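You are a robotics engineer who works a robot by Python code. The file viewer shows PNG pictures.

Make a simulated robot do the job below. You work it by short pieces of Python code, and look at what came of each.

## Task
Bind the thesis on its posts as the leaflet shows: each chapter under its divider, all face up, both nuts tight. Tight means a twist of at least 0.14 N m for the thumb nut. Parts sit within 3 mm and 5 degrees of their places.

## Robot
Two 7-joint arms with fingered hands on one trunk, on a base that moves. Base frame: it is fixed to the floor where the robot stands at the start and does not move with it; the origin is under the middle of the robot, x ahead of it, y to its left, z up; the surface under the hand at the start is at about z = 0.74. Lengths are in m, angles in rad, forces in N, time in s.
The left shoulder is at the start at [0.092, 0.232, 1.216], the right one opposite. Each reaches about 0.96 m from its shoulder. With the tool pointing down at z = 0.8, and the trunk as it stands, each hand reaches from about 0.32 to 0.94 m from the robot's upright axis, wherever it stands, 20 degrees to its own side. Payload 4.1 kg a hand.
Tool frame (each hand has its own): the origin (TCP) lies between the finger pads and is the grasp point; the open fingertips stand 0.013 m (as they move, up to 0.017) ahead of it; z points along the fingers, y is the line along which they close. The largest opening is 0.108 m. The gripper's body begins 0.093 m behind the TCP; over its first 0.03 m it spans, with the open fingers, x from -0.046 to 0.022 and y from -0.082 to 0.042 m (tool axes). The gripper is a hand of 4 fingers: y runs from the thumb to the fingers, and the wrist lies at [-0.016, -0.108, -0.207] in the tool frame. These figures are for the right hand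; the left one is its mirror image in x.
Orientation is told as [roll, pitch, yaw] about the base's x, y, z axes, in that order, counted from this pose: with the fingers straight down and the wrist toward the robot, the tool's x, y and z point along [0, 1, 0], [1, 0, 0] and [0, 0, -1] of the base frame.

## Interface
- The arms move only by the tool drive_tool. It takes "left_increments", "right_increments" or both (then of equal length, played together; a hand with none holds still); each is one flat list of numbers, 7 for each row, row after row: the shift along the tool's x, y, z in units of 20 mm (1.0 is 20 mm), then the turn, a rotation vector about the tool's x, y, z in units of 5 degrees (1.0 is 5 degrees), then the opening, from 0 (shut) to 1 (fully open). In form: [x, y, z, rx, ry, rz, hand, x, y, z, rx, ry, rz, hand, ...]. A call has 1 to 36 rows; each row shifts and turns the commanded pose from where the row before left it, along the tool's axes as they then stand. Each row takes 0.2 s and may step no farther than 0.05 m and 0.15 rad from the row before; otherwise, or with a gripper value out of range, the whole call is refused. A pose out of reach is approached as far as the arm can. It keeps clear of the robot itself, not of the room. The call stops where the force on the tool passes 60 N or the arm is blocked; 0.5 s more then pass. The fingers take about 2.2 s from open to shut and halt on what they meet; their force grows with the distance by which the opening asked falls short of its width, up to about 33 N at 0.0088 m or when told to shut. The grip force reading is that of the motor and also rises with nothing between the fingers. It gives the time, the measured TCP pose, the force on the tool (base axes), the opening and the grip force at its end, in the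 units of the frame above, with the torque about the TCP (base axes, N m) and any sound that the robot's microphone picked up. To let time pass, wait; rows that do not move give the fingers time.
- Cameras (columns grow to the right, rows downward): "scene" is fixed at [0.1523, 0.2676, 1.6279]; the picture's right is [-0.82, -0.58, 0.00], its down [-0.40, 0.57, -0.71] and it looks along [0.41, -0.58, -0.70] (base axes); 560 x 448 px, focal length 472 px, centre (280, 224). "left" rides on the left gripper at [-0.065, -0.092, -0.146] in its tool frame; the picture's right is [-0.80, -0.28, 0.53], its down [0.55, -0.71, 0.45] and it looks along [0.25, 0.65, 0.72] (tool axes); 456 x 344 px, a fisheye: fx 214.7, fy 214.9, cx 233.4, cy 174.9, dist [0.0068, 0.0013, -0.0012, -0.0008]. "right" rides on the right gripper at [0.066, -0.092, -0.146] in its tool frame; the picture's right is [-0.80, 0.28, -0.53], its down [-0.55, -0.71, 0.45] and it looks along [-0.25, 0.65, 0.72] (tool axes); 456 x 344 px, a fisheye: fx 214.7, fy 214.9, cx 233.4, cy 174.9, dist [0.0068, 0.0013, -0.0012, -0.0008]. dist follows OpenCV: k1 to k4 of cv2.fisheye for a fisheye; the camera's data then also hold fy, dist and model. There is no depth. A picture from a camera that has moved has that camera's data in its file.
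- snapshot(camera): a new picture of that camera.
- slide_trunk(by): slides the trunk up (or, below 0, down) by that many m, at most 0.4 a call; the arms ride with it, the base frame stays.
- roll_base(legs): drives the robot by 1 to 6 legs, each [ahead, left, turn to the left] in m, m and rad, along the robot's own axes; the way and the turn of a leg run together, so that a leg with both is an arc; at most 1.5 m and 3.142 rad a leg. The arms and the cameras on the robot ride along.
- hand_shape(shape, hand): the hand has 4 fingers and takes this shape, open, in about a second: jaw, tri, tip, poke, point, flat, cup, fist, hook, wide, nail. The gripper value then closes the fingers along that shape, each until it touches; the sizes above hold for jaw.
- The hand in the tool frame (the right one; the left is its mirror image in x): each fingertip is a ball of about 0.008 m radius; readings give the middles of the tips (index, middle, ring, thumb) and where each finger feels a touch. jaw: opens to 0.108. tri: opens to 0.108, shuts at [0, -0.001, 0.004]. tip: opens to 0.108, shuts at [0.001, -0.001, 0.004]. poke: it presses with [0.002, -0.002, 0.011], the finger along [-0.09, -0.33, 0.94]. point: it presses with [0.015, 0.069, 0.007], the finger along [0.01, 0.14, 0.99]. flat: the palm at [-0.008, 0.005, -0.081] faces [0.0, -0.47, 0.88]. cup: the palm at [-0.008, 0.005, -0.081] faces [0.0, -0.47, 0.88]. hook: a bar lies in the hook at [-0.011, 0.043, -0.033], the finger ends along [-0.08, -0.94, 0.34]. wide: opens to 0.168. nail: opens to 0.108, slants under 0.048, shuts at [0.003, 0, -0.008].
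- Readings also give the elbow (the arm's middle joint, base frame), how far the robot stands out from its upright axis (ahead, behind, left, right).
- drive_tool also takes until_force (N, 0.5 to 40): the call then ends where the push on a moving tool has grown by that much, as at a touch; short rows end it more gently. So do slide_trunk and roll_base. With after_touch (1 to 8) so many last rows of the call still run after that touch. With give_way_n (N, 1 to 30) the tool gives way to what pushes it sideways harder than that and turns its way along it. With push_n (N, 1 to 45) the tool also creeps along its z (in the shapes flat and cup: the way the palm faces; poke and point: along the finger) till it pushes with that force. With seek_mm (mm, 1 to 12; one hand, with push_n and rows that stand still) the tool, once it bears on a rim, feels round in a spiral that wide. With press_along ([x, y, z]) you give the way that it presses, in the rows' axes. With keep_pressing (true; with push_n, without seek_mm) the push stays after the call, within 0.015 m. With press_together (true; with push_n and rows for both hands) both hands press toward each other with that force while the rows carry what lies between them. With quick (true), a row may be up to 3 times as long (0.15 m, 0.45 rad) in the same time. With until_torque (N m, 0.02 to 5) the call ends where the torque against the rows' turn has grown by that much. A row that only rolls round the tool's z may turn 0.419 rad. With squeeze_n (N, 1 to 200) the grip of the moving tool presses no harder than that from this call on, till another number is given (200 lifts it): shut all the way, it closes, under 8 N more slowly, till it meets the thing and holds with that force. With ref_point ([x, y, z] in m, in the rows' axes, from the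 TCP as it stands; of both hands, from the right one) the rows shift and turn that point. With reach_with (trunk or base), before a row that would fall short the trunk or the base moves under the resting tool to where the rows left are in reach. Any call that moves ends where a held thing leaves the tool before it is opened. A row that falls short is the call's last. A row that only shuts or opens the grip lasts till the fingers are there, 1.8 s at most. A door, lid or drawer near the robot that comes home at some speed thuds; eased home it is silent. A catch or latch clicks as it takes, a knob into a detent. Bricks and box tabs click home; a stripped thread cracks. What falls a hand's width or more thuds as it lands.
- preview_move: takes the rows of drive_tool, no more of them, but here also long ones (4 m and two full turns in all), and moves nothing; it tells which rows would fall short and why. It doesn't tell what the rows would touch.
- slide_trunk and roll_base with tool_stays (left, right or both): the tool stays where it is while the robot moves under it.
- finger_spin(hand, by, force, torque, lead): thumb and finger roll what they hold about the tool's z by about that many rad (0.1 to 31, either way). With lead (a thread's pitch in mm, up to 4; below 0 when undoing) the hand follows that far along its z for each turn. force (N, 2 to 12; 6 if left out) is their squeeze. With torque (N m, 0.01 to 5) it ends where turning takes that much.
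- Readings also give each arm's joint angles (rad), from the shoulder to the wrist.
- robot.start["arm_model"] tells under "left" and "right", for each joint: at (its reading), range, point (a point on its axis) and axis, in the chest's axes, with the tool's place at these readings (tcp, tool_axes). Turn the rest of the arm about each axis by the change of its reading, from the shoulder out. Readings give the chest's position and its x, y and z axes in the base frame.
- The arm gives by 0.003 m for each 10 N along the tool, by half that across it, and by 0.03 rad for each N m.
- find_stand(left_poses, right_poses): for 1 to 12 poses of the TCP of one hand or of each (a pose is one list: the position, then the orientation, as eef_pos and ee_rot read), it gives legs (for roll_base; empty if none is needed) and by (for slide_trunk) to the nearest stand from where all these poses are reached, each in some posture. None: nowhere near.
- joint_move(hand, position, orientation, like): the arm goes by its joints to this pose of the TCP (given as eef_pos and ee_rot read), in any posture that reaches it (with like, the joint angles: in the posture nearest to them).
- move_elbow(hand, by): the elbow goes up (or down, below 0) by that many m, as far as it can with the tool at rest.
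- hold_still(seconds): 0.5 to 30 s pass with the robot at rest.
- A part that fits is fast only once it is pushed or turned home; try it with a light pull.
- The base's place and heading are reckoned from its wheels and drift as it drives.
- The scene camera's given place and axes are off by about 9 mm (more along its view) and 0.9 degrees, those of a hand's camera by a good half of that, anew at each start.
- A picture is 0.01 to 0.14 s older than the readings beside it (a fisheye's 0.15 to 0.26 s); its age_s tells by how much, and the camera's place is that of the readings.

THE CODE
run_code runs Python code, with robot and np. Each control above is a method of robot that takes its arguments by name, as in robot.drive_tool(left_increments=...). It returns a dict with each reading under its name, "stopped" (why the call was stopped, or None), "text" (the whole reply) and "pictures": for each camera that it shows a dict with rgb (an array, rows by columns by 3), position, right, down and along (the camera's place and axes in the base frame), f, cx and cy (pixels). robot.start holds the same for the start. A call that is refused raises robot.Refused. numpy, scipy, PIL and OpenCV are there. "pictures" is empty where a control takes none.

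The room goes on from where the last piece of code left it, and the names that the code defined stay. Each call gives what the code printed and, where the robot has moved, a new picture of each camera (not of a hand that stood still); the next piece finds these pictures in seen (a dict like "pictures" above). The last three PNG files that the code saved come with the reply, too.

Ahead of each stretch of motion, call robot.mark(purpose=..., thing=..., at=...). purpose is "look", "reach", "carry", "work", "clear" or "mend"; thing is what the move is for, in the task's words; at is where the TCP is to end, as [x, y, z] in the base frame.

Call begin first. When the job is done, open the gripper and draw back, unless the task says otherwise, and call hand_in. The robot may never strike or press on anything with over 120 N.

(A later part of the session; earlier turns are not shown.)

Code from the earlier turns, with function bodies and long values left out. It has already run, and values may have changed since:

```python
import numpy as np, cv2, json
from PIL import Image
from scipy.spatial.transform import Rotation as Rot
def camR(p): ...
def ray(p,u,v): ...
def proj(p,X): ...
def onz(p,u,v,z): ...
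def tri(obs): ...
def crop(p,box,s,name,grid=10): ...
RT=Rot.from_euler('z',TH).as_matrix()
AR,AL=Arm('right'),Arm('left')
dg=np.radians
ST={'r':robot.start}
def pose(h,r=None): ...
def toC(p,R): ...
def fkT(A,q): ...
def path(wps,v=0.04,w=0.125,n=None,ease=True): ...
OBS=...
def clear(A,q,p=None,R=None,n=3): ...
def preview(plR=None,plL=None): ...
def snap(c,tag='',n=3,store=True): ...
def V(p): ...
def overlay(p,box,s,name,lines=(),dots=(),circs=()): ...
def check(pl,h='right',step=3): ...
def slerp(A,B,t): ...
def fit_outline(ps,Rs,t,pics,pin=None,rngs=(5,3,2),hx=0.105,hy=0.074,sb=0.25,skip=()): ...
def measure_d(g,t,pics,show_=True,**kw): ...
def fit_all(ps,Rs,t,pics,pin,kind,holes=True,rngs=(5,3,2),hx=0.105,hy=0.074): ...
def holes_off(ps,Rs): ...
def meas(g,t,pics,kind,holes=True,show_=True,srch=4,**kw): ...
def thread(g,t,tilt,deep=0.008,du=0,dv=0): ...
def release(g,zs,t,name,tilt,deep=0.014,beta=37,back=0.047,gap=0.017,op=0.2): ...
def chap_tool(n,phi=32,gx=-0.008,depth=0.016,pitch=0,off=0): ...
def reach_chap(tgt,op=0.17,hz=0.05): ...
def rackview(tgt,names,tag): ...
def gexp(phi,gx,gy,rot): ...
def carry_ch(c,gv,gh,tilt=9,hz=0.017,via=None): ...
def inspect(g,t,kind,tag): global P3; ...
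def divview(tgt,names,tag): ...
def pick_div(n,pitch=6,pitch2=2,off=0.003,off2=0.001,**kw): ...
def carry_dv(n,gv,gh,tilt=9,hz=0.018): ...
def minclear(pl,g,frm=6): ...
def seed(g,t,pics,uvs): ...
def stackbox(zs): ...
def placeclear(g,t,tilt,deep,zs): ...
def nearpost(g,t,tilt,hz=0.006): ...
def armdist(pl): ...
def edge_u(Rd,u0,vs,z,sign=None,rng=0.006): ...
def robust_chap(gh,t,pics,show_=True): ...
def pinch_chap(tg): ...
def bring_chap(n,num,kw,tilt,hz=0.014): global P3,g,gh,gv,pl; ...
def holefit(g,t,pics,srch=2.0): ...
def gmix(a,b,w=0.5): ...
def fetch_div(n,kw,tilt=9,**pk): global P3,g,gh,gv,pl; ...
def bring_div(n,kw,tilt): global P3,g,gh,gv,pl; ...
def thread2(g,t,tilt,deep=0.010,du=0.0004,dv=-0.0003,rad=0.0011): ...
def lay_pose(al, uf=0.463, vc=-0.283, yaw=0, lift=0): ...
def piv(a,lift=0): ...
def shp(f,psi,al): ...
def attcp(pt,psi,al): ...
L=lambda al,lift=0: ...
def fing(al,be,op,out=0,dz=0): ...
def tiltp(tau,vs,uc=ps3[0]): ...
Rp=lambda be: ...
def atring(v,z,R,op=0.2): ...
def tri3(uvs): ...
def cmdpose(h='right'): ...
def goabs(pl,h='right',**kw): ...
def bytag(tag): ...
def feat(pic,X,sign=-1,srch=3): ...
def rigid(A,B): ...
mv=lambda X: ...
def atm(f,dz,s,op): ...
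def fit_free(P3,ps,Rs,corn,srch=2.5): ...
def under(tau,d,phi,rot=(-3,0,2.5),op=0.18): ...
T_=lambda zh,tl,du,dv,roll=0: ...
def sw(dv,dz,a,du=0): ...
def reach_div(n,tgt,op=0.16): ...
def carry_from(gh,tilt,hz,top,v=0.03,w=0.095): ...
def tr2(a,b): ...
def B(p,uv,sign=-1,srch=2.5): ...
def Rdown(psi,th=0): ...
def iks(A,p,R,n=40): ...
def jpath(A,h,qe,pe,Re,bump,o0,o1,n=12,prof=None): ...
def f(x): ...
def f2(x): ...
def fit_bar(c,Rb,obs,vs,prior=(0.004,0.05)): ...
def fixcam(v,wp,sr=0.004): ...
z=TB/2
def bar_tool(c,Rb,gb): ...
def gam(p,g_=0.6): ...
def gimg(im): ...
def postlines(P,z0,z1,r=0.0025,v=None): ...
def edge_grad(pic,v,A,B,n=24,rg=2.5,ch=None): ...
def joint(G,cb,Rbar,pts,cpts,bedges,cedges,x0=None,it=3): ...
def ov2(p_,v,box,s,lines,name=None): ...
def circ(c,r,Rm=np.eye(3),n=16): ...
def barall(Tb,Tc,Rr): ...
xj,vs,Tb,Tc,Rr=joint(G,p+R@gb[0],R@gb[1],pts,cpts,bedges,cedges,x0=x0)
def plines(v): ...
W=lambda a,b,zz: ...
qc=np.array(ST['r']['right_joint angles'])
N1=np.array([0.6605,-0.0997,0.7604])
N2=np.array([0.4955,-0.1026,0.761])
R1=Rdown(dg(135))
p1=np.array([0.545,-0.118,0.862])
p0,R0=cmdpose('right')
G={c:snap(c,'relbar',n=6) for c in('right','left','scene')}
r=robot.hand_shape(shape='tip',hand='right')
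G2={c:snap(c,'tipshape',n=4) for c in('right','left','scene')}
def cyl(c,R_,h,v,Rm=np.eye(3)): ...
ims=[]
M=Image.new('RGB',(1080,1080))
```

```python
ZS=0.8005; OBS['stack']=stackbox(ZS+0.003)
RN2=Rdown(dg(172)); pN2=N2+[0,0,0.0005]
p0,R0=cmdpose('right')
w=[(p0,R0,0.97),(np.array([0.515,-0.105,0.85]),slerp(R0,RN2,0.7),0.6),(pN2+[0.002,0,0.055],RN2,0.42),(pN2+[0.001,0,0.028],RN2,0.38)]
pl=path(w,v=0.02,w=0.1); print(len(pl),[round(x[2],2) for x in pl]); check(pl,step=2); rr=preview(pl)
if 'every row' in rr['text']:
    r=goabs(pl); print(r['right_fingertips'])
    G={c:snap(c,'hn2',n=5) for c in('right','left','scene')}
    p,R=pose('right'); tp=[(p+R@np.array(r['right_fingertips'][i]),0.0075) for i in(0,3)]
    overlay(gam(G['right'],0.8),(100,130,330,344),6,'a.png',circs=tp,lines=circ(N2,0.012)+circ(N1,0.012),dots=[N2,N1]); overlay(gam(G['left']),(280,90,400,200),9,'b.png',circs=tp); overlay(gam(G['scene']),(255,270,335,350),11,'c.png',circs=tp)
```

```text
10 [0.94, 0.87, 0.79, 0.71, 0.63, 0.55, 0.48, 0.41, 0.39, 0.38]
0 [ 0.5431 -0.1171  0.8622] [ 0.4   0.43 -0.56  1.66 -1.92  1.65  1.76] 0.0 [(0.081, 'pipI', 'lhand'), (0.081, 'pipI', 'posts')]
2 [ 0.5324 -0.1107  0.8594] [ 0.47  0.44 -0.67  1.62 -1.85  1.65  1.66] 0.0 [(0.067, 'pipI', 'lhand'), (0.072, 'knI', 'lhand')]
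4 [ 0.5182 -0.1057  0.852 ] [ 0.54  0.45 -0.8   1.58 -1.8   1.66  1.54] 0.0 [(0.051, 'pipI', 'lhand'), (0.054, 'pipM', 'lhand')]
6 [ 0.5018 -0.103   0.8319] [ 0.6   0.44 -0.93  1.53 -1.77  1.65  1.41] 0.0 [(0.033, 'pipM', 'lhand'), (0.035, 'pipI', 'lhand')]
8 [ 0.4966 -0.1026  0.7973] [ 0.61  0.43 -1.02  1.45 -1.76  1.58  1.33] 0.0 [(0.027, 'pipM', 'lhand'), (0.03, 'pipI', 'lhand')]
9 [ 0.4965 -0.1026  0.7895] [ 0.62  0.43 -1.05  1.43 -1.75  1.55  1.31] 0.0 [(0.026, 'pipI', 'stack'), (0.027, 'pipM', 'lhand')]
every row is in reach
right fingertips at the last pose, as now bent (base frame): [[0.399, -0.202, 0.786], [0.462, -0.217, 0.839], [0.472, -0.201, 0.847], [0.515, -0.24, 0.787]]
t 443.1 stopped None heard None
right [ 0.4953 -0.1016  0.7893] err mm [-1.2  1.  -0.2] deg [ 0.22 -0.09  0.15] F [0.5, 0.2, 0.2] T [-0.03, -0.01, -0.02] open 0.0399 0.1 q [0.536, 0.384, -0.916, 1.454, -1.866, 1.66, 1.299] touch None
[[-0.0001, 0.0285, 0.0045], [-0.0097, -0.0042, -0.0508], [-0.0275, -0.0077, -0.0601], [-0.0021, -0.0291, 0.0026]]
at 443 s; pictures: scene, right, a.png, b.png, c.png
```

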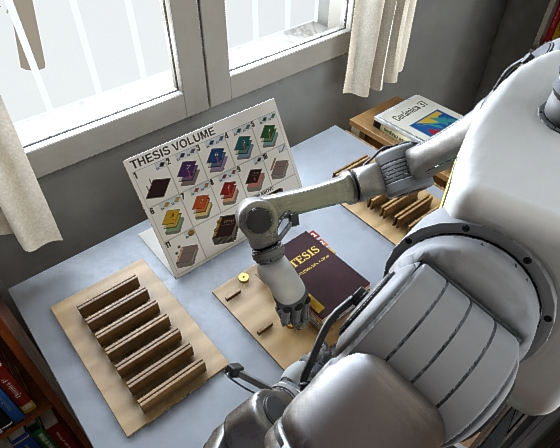

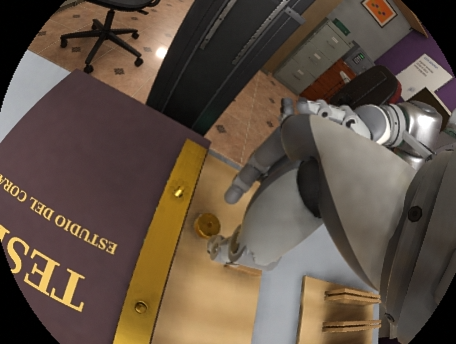

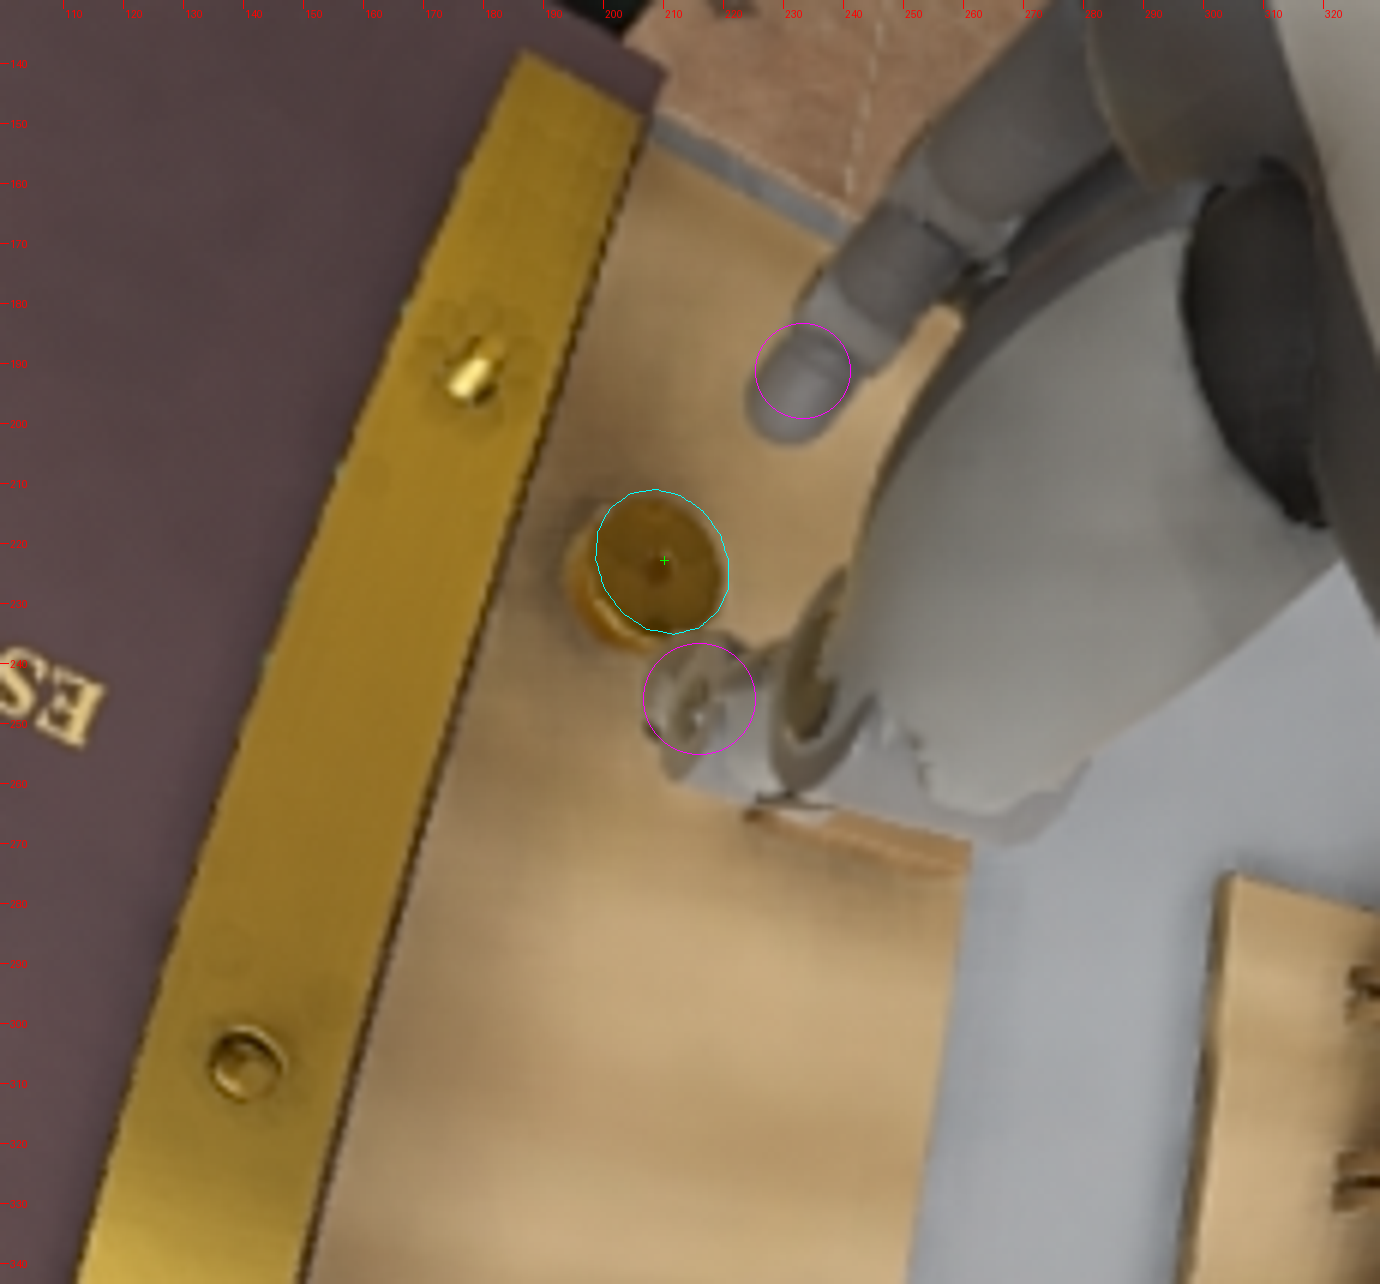

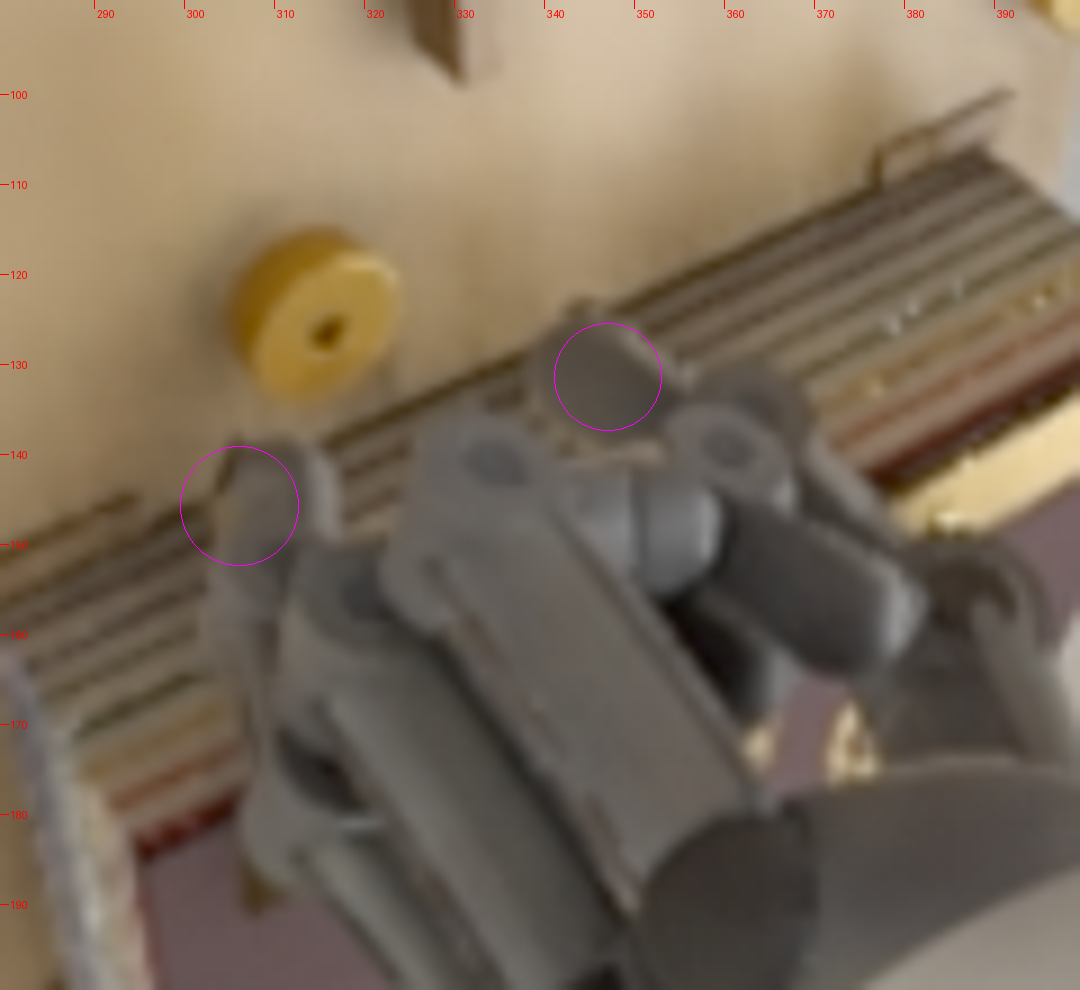

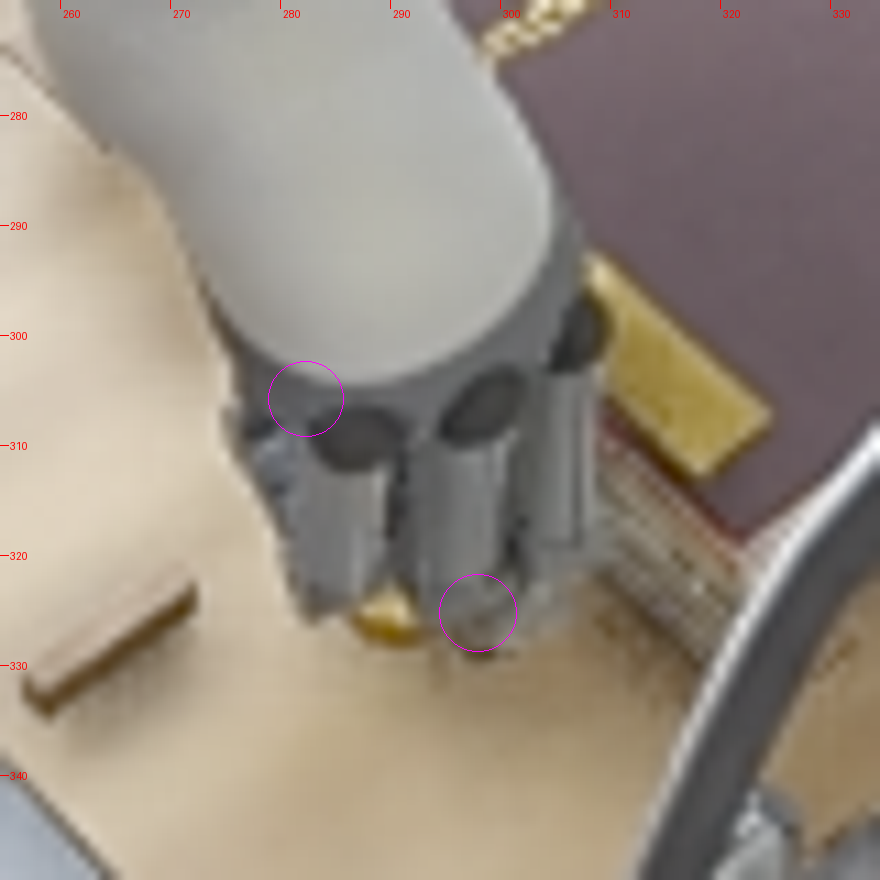

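```python
P1=np.array([0.5841,-0.1501,0.8138]); P2=np.array([0.5041,-0.1501,0.8138]); ZBAR=0.8036
v=V(G['right'])
wp=[(P1,(140.2,306.3)),(np.array([0.4541,-0.1401,ZBAR]),(206.3,148.5)),(np.array([0.4541,-0.1601,ZBAR]),(186.7,137.7)),(np.array([0.4393,-0.138,0.8006]),(210.5,141.7)),(N2,(208.9,223.7))]
vf=fixcam(v,wp,sr=0.002); print(onz(vf,208.9,223.7,N2[2]))
def toolcor(v,vf):
    p,R=pose('right'); D=camR(vf).T@camR(v); return vf['position']+D@(p-v['position'])-p,np.degrees(Rot.from_matrix(D).as_rotvec())
print(toolcor(v,vf))
```

```text
cam shift [-0.2  1.   0.6] [-2.1  1.7  3.1] [ 0.5  0.2 -0.3  0.7 -0.9  0.   0.2 -0.9  0.2 -0.4]
[ 0.496  -0.1027  0.761 ]
(array([-0.0005,  0.0007,  0.0006]), array([ 0.0127, -0.0054,  0.2345]))
at 443 s; pictures: none, as the robot has not moved
```

```python
COR=np.array([-0.0005,0.0007,0.0006])
pc=np.array([0.4958,-0.1027,0.7612])-COR-RN2@np.array([-0.0006,-0.0003,0])
r=goabs(path([(*cmdpose('right'),0.38),(pc+[0,0,0.012],RN2,0.37),(pc,RN2,0.35)],v=0.012),until_force=3)
if not r['stopped']:
    r=goabs([(pc,RN2,0)]*2,squeeze_n=10); print(r['right_fingertips'])
    G={c:snap(c,'gn2',n=5) for c in('right','left','scene')}
    p,R=pose('right'); tp=[(p+R@np.array(r['right_fingertips'][i]),0.0075) for i in(0,3)]
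    overlay(gam(G['right'],0.7),(170,160,270,270),11,'a.png',circs=tp,lines=circ(N2,0.012),dots=[N2]); overlay(gam(G['left']),(280,90,360,170),12,'b.png',circs=tp,lines=circ(N2,0.012))
```

```text
t 444.7 stopped None heard None
right [ 0.4959 -0.1032  0.7622] err mm [-0.1  0.8  1.6] deg [ 0.22 -0.09  0.15] F [-0.8, -0.3, 0.5] T [0.0, -0.01, 0.02] open 0.0387 0.0 q [0.522, 0.37, -0.934, 1.381, -1.885, 1.618, 1.241] touch [[0.0036, 0.0289, 0.0127], None, None, None]
t 446.6 stopped None heard None
right [ 0.4975 -0.1029  0.7616] err mm [1.6 1.  1. ] deg [0.23 0.03 0.15] F [-1.1, 0.5, 2.3] T [-0.01, 0.08, 0.02] open 0.0199 9.9 q [0.522, 0.37, -0.934, 1.381, -1.883, 1.618, 1.239] touch [[0.0003, 0.0134, 0.0065], None, None, [0.0013, -0.0118, 0.0025]]
[[0.0001, 0.0167, 0.0042], [-0.0091, -0.0041, -0.0575], [-0.0266, -0.0076, -0.0666], [0.0005, -0.0179, 0.0028]]
at 447 s; pictures: scene, right, left, a.png, b.png
```

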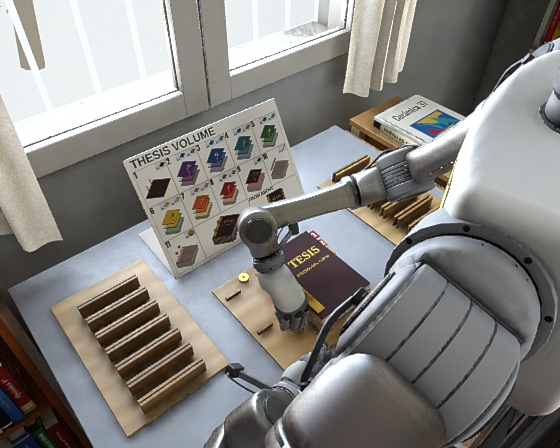

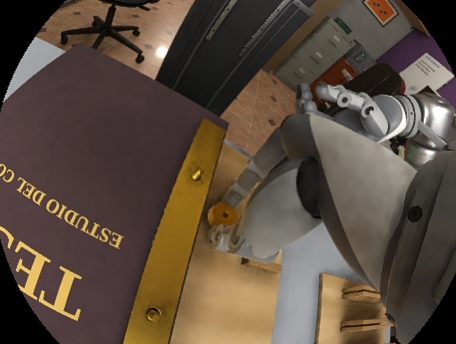

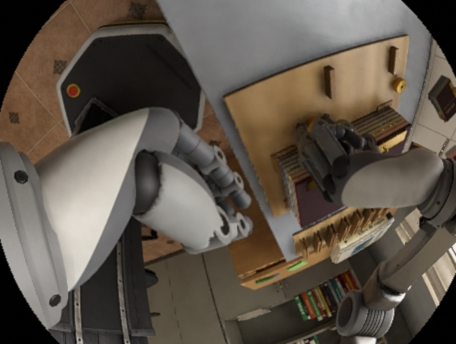

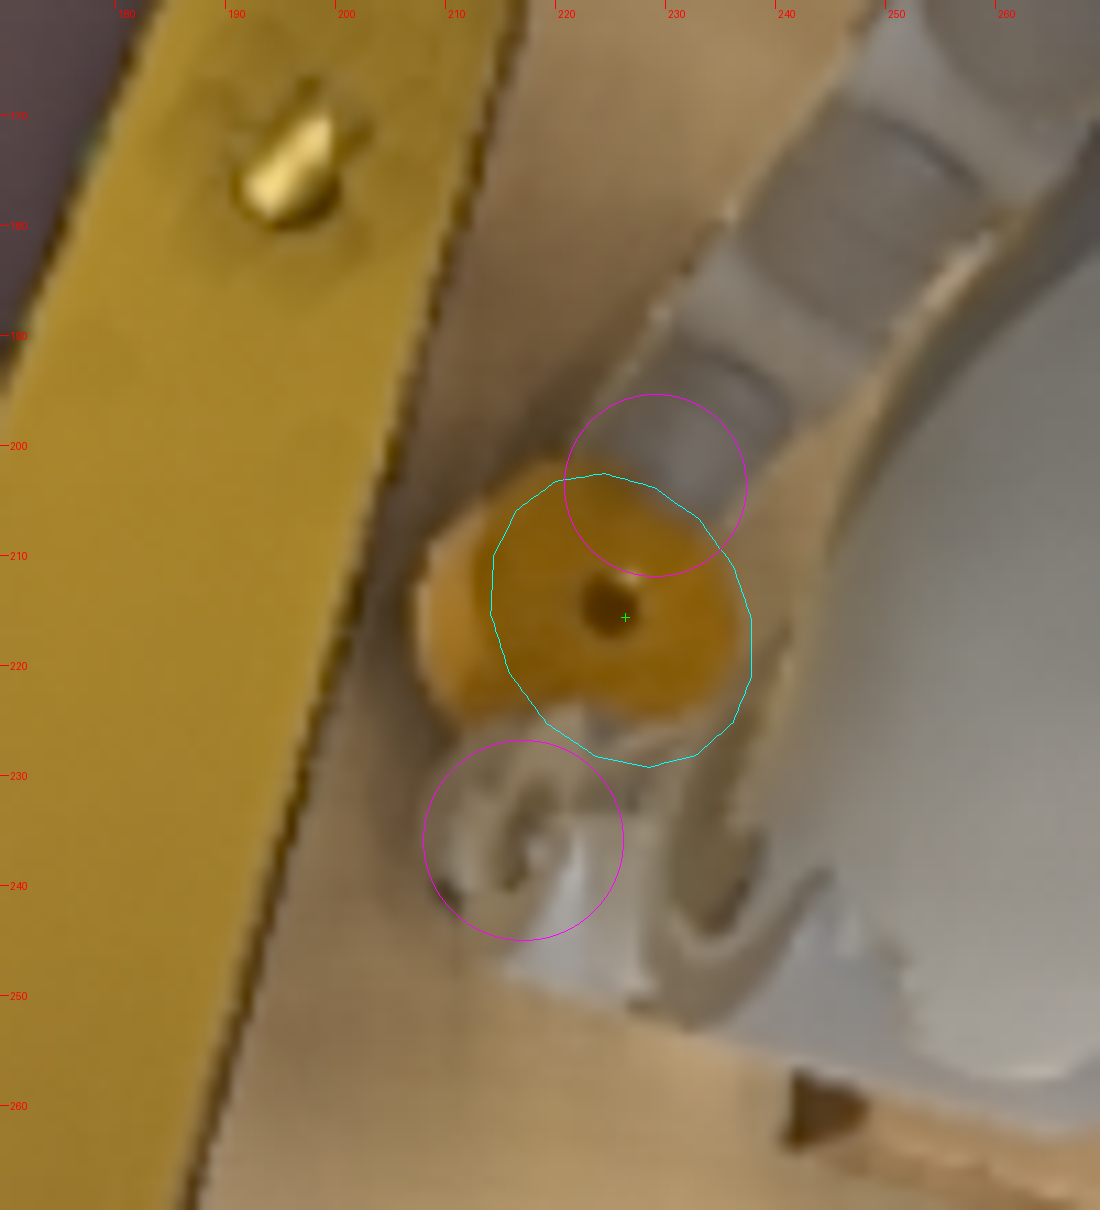

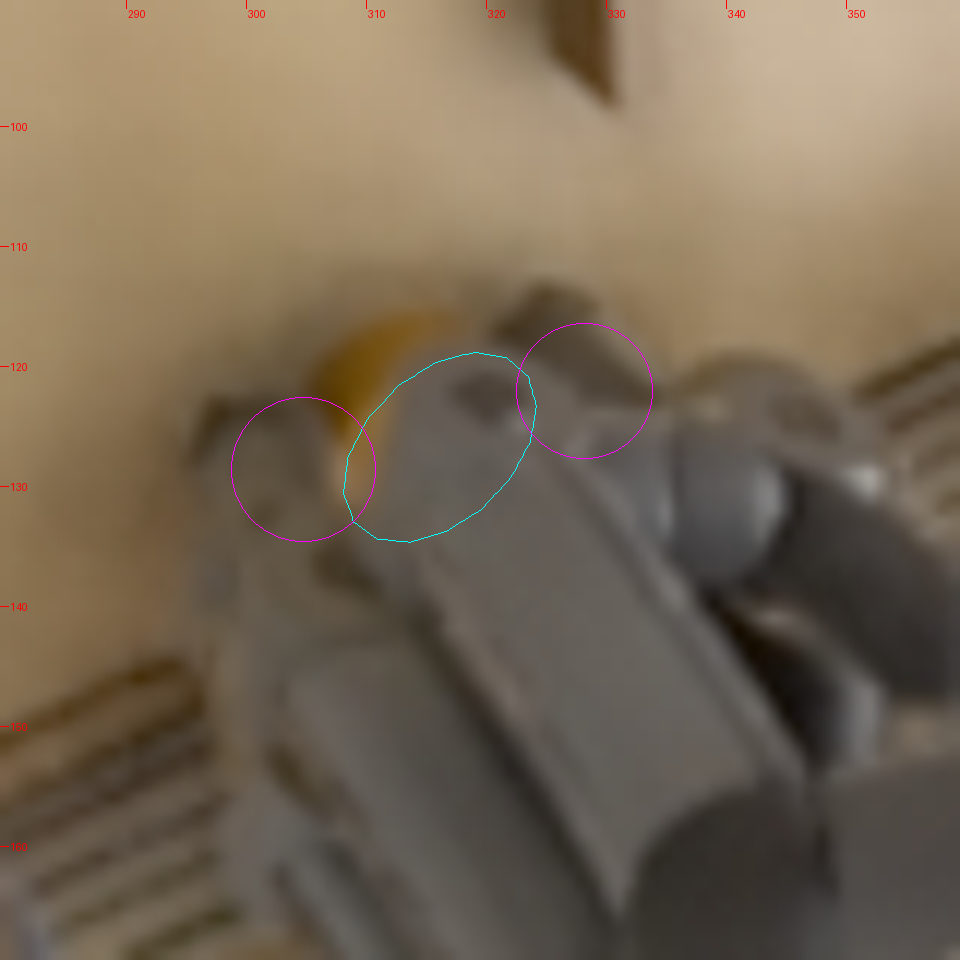

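```python
def in_tool(pic,uv,zt):
    v=V(pic); p,R=pic['tool']; o,d=ray(v,*uv); o=R.T@(o-p); d=R.T@d; return o+d*(zt-o[2])/d[2]
nt=in_tool(G['right'],(224.9,214.7),0.0015); print(nt)
HN=0.011
RP=Rdown(dg(102)); COR=np.array([-0.0015,0.0013,-0.001])
tH=np.array([P2[0],P2[1],P2[2]+0.006+HN])-RP@nt-COR
p0,R0=cmdpose('right')
w=[(p0,R0,0),(p0+[0,0,0.035],R0,0),(p0+[0.001,-0.002,0.07],slerp(R0,RP,0.12),0),(np.array([0.502,-0.127,0.852]),slerp(R0,RP,0.6),0),(tH+[0,0.002,0.012],RP,0),(tH,RP,0)]
pl=path(w,v=0.022,w=0.125); print(len(pl)); check(pl,step=2); rr=preview(pl)
if 'every row' in rr['text']:
    robot.mark(purpose='carry',thing='near thumb nut',at=list(RT@(tH-[0,0,0.008])))
    r=goabs(pl); print(r['right_fingertips'])
    G={c:snap(c,'hovn2',n=8) for c in('right','left','scene')}
    p,R=pose('right'); c=p+R@nt+COR
    ov2(gam(G['right'],0.7),V(G['right']),(140,150,300,290),8,circ(p+R@nt,0.012),'a.png'); ov2(gam(G['left']),V(G['left']),(315,150,385,220),14,cyl(c,0.012,HN,V(G['left'])),'b.png'); ov2(gam(G['scene']),V(G['scene']),(275,255,335,315),14,cyl(c,0.012,HN,V(G['scene'])),'c.png')
```

```text
[0.0012 0.0027 0.0015]
15
0 [ 0.4957 -0.1036  0.768 ] [ 0.54  0.39 -0.96  1.39 -1.85  1.61  1.25] 0.0 [(0.02, 'thenar', 'stack'), (0.021, 'pipI', 'stack')]
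2 [ 0.4958 -0.1038  0.805 ] [ 0.59  0.43 -0.98  1.48 -1.78  1.61  1.35] 0.0 [(0.027, 'pipM', 'lhand'), (0.029, 'pipI', 'lhand')]
4 [ 0.4973 -0.1074  0.8353] [ 0.58  0.5  -0.95  1.61 -1.73  1.53  1.56] 0.0 [(0.03, 'pipI', 'lhand'), (0.033, 'pipM', 'lhand')]
6 [ 0.4993 -0.1152  0.8471] [ 0.54  0.58 -0.91  1.7  -1.74  1.41  1.76] 0.0 [(0.035, 'pipI', 'lhand'), (0.039, 'knI', 'lhand')]
8 [ 0.5016 -0.1252  0.8519] [ 0.48  0.65 -0.88  1.79 -1.77  1.29  1.96] 0.0 [(0.041, 'pipI', 'lhand'), (0.042, 'knI', 'lhand')]
10 [ 0.504  -0.1344  0.8516] [ 0.42  0.7  -0.84  1.87 -1.84  1.18  2.16] 0.0 [(0.048, 'knI', 'lhand'), (0.049, 'pipI', 'lhand')]
12 [ 0.5066 -0.1447  0.849 ] [ 0.34  0.74 -0.79  1.94 -1.96  1.1   2.38] 0.0 [(0.054, 'knI', 'lhand'), (0.058, 'pipI', 'lhand')]
14 [ 0.5073 -0.1538  0.8333] [ 0.29  0.75 -0.78  1.93 -1.99  1.05  2.39] 0.0 [(0.047, 'pipI', 'posts'), (0.052, 'pipI', 'stack')]
every row is in reach
right fingertips at the last pose, as now bent (base frame): [[0.451, -0.26, 0.828], [0.459, -0.281, 0.889], [0.477, -0.286, 0.898], [0.449, -0.295, 0.829]]
t 450.1 stopped None heard None
right [ 0.5071 -0.1545  0.8346] err mm [-0.2 -0.7  1.3] deg [0.13 0.2  0.25] F [0.4, 0.3, -1.0] T [0.0, -0.03, 0.02] open 0.0198 9.8 q [0.131, 0.579, -0.532, 1.948, -2.082, 1.286, 2.264] touch [[-0.0008, 0.0118, 0.0037], None, None, [0.0014, -0.0119, 0.0037]]
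[[0.0001, 0.0167, 0.0042], [-0.0088, -0.0038, -0.0635], [-0.0282, -0.0034, -0.0711], [0.0005, -0.0179, 0.0028]]
at 450 s; pictures: scene, right, left, a.png, b.png, c.png
```

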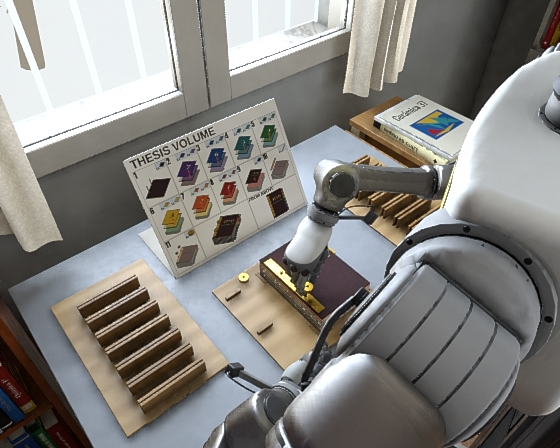

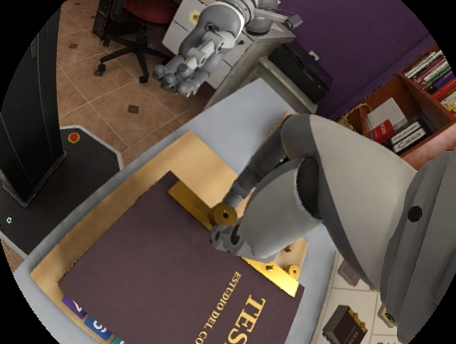

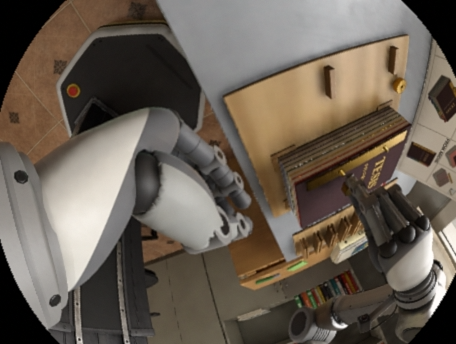

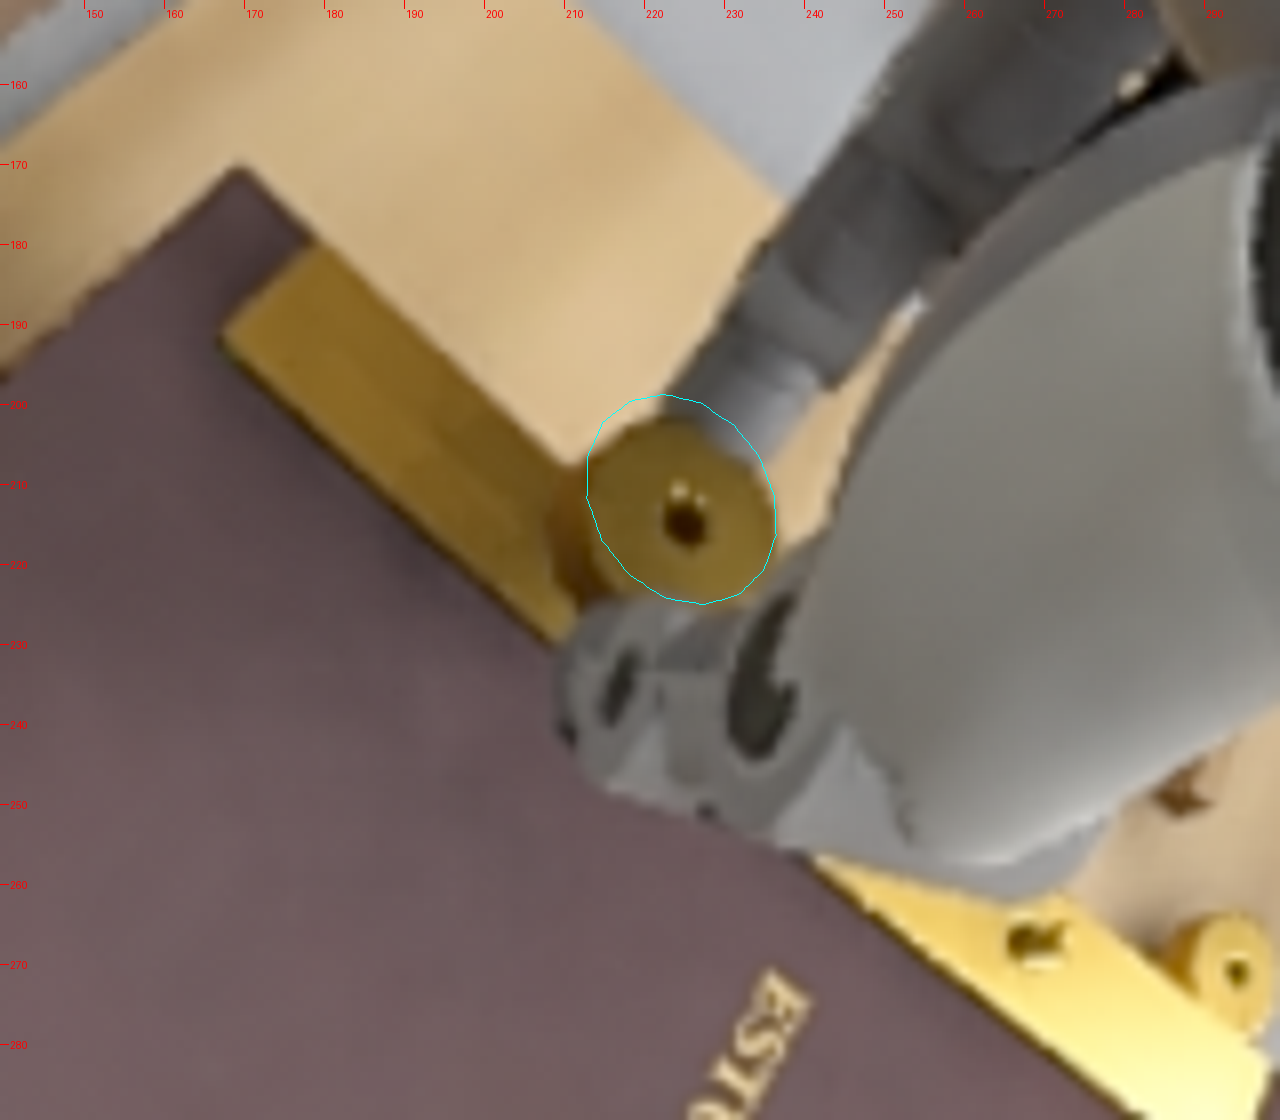

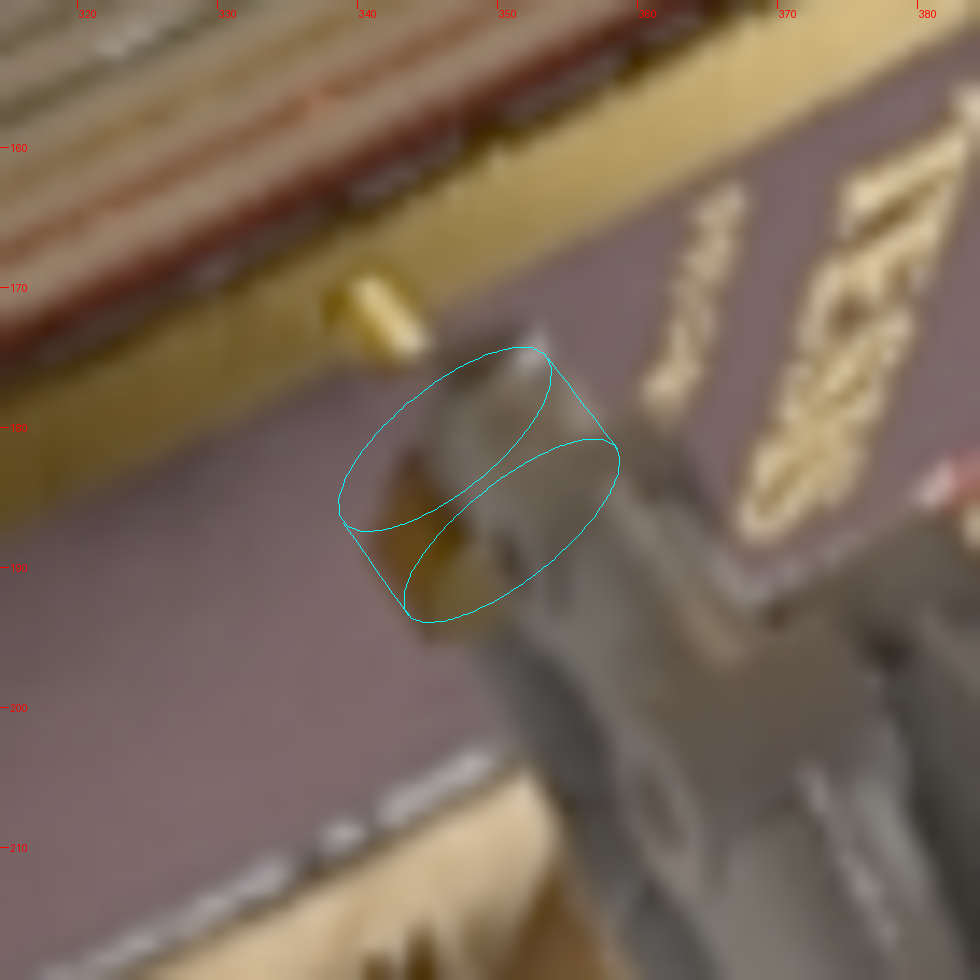

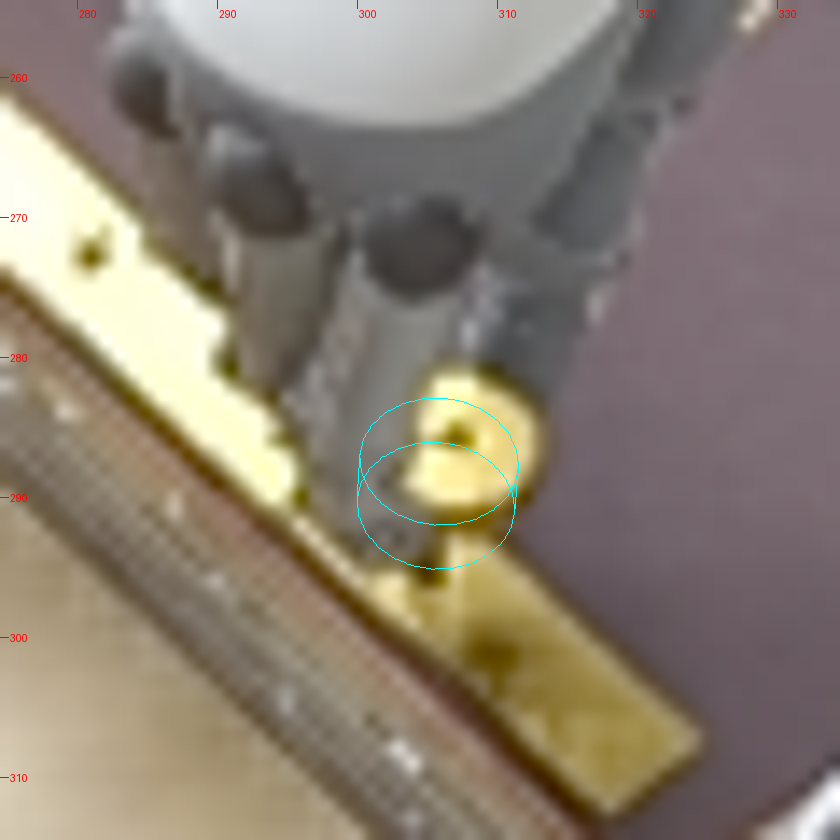

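```python
rs_=robot.snapshot(camera='right'); print({k:rs_[k] for k in rs_ if k.startswith('right_e')},ST['r']['right_eef_pos'])
print('nt',in_tool(G['right'],(225.1,214.4),0.0015))
BAR0=np.array([0.5441,-0.1501,0.8021])
pts=[('left',(-0.09,0.01,z),(306.3,181.7),.8),('left',(-0.09,-0.01,z),(306.5,190.7),.8),('scene',(0.04,0,z),(281,272.7),.6),('scene',(-0.09,0.01,z),(318.0,312.6),.5),('scene',(-0.09,-0.01,z),(324.8,307.3),.5),
 ('right',(-0.09,0.01,z),(179.3,180.0),.6),('right',(-0.09,-0.01,z),(166.8,191.2),.5),('right',(0.09,-0.01,z),(293.5,296),2.)]
cpts=[('right',(-0.105,0.074,0),(169.5,169.6),.5),('scene',(0.105,-0.074,0),(305.7,230.3),.7),('left',(-0.105,0.074,0),(294.6,185.0),1.0)]
bed=[('right',(-0.085,0.01,z),(-0.055,0.01,z)),('right',(-0.085,-0.01,z),(-0.04,-0.01,z)),('right',(0.01,-0.01,z),(0.085,-0.01,z)),('right',(-0.09,0.007,z),(-0.09,-0.007,z)),('right',(0.09,0.007,z),(0.09,-0.007,z)),('scene',(-0.085,-0.01,z),(-0.05,-0.01,z)),('scene',(-0.085,0.01,z),(-0.04,0.01,z)),('left',(-0.02,-0.01,z),(0.08,-0.01,z))]
ced=[('right',(-0.105,0.07,0),(-0.105,-0.06,0)),('right',(0.105,0.04,0),(0.105,0.0,0)),('right',(-0.09,-0.074,0),(-0.0,-0.074,0)),('scene',(0.1,-0.074,0),(0.06,-0.074,0)),('scene',(-0.1,0.074,0),(-0.04,0.074,0)),('scene',(-0.105,0.07,0),(-0.105,0.02,0))]
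x0=xj.copy(); x0[:12]=0
xj,vs,Tb,Tc,Rr=joint(G,BAR0,np.eye(3),pts,cpts,bed,ced,x0=x0)
print('bar holes',Tb((0.04,0,z)),Tb((-0.04,0,z)))
hs=B(G['scene'],(307.3,285.6),srch=1.5); print(hs)
X,e=tri([(vs['right'],225.1,214.4),(vs['scene'],*hs)]); print(X,e)
p,R=pose('right'); dc,_=toolcor(V(G['right']),vs['right']); print('tool corr',dc,_,'nut in true tool',R.T@(X-p-dc))
LN=barall(Tb,Tc,Rr)
ov2(gam(G['right'],0.7),vs['right'],(150,160,310,310),8,LN+cyl(X,0.012,HN,vs['right']),'a.png'); ov2(gam(G['left']),vs['left'],(300,150,385,220),14,LN+cyl(X,0.012,HN,vs['left']),'b.png'); ov2(gam(G['scene']),vs['scene'],(275,255,335,315),14,LN+cyl(X,0.012,HN,vs['scene']),'c.png')
```

```text
{} [0.4519, -0.2772, 0.8346]
nt [0.0002 0.0004 0.0015]
pts [-0.7  1.9 -0.   1.1  0.8  0.8  0.   0.5  0.2  0.7  0.4 -1.8  0.3  0.3  0.   0.7] 
cpts [-0.6 -0.7  0.4  0.2 -0.5  0.6]
[(0, 'r', 24, 0.01, 0.06), (0, 'r', 24, -0.08, 0.06), (0, 'r', 24, 0.03, 0.08), (0, 'r', 24, 0.07, 0.1), (0, 'r', 24, 0.03, 0.08), (0, 's', 24, 0.14, 0.04), (0, 's', 14, -0.15, 0.09), (0, 'l', 23, 0.02, 0.09), (1, 'r', 24, 0.01, 0.34), (1, 'r', 24, -0.07, 0.09), (1, 'r', 13, -0.03, 0.39), (1, 's', 24, 0.25, 1.07), (1, 's', 22, 0.38, 0.31)]
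bar [ 0.5443 -0.1518  0.8015] [-0.7936 -0.115  -0.0817] cover [ 0.545  -0.2136  0.7996] 0.13630926884304698 cam [-1.2 -1.1 -2.2] [-1.5  1.6 -3.5]
bar holes (underside) - cover holes [array([-0.6, -0.3,  0.5]), array([-0.6, -0. ,  0.3])] cover holes [array([ 0.5849, -0.1515,  0.7996]), array([ 0.5049, -0.1517,  0.7996])]
bar holes [ 0.5843 -0.1518  0.8031] [ 0.5043 -0.1517  0.8029]
[307.2818 285.7754]
[ 0.505  -0.1561  0.8322] [array([0.2, 0.1]), array([0.1, 0.1])]
tool corr [-0.0017 -0.0011 -0.0023] [ 0.0197  0.2278 -0.0556] nut in true tool [ 0.0005 -0.0004  0.0002]
at 450 s; pictures: a.png, b.png, c.png
```

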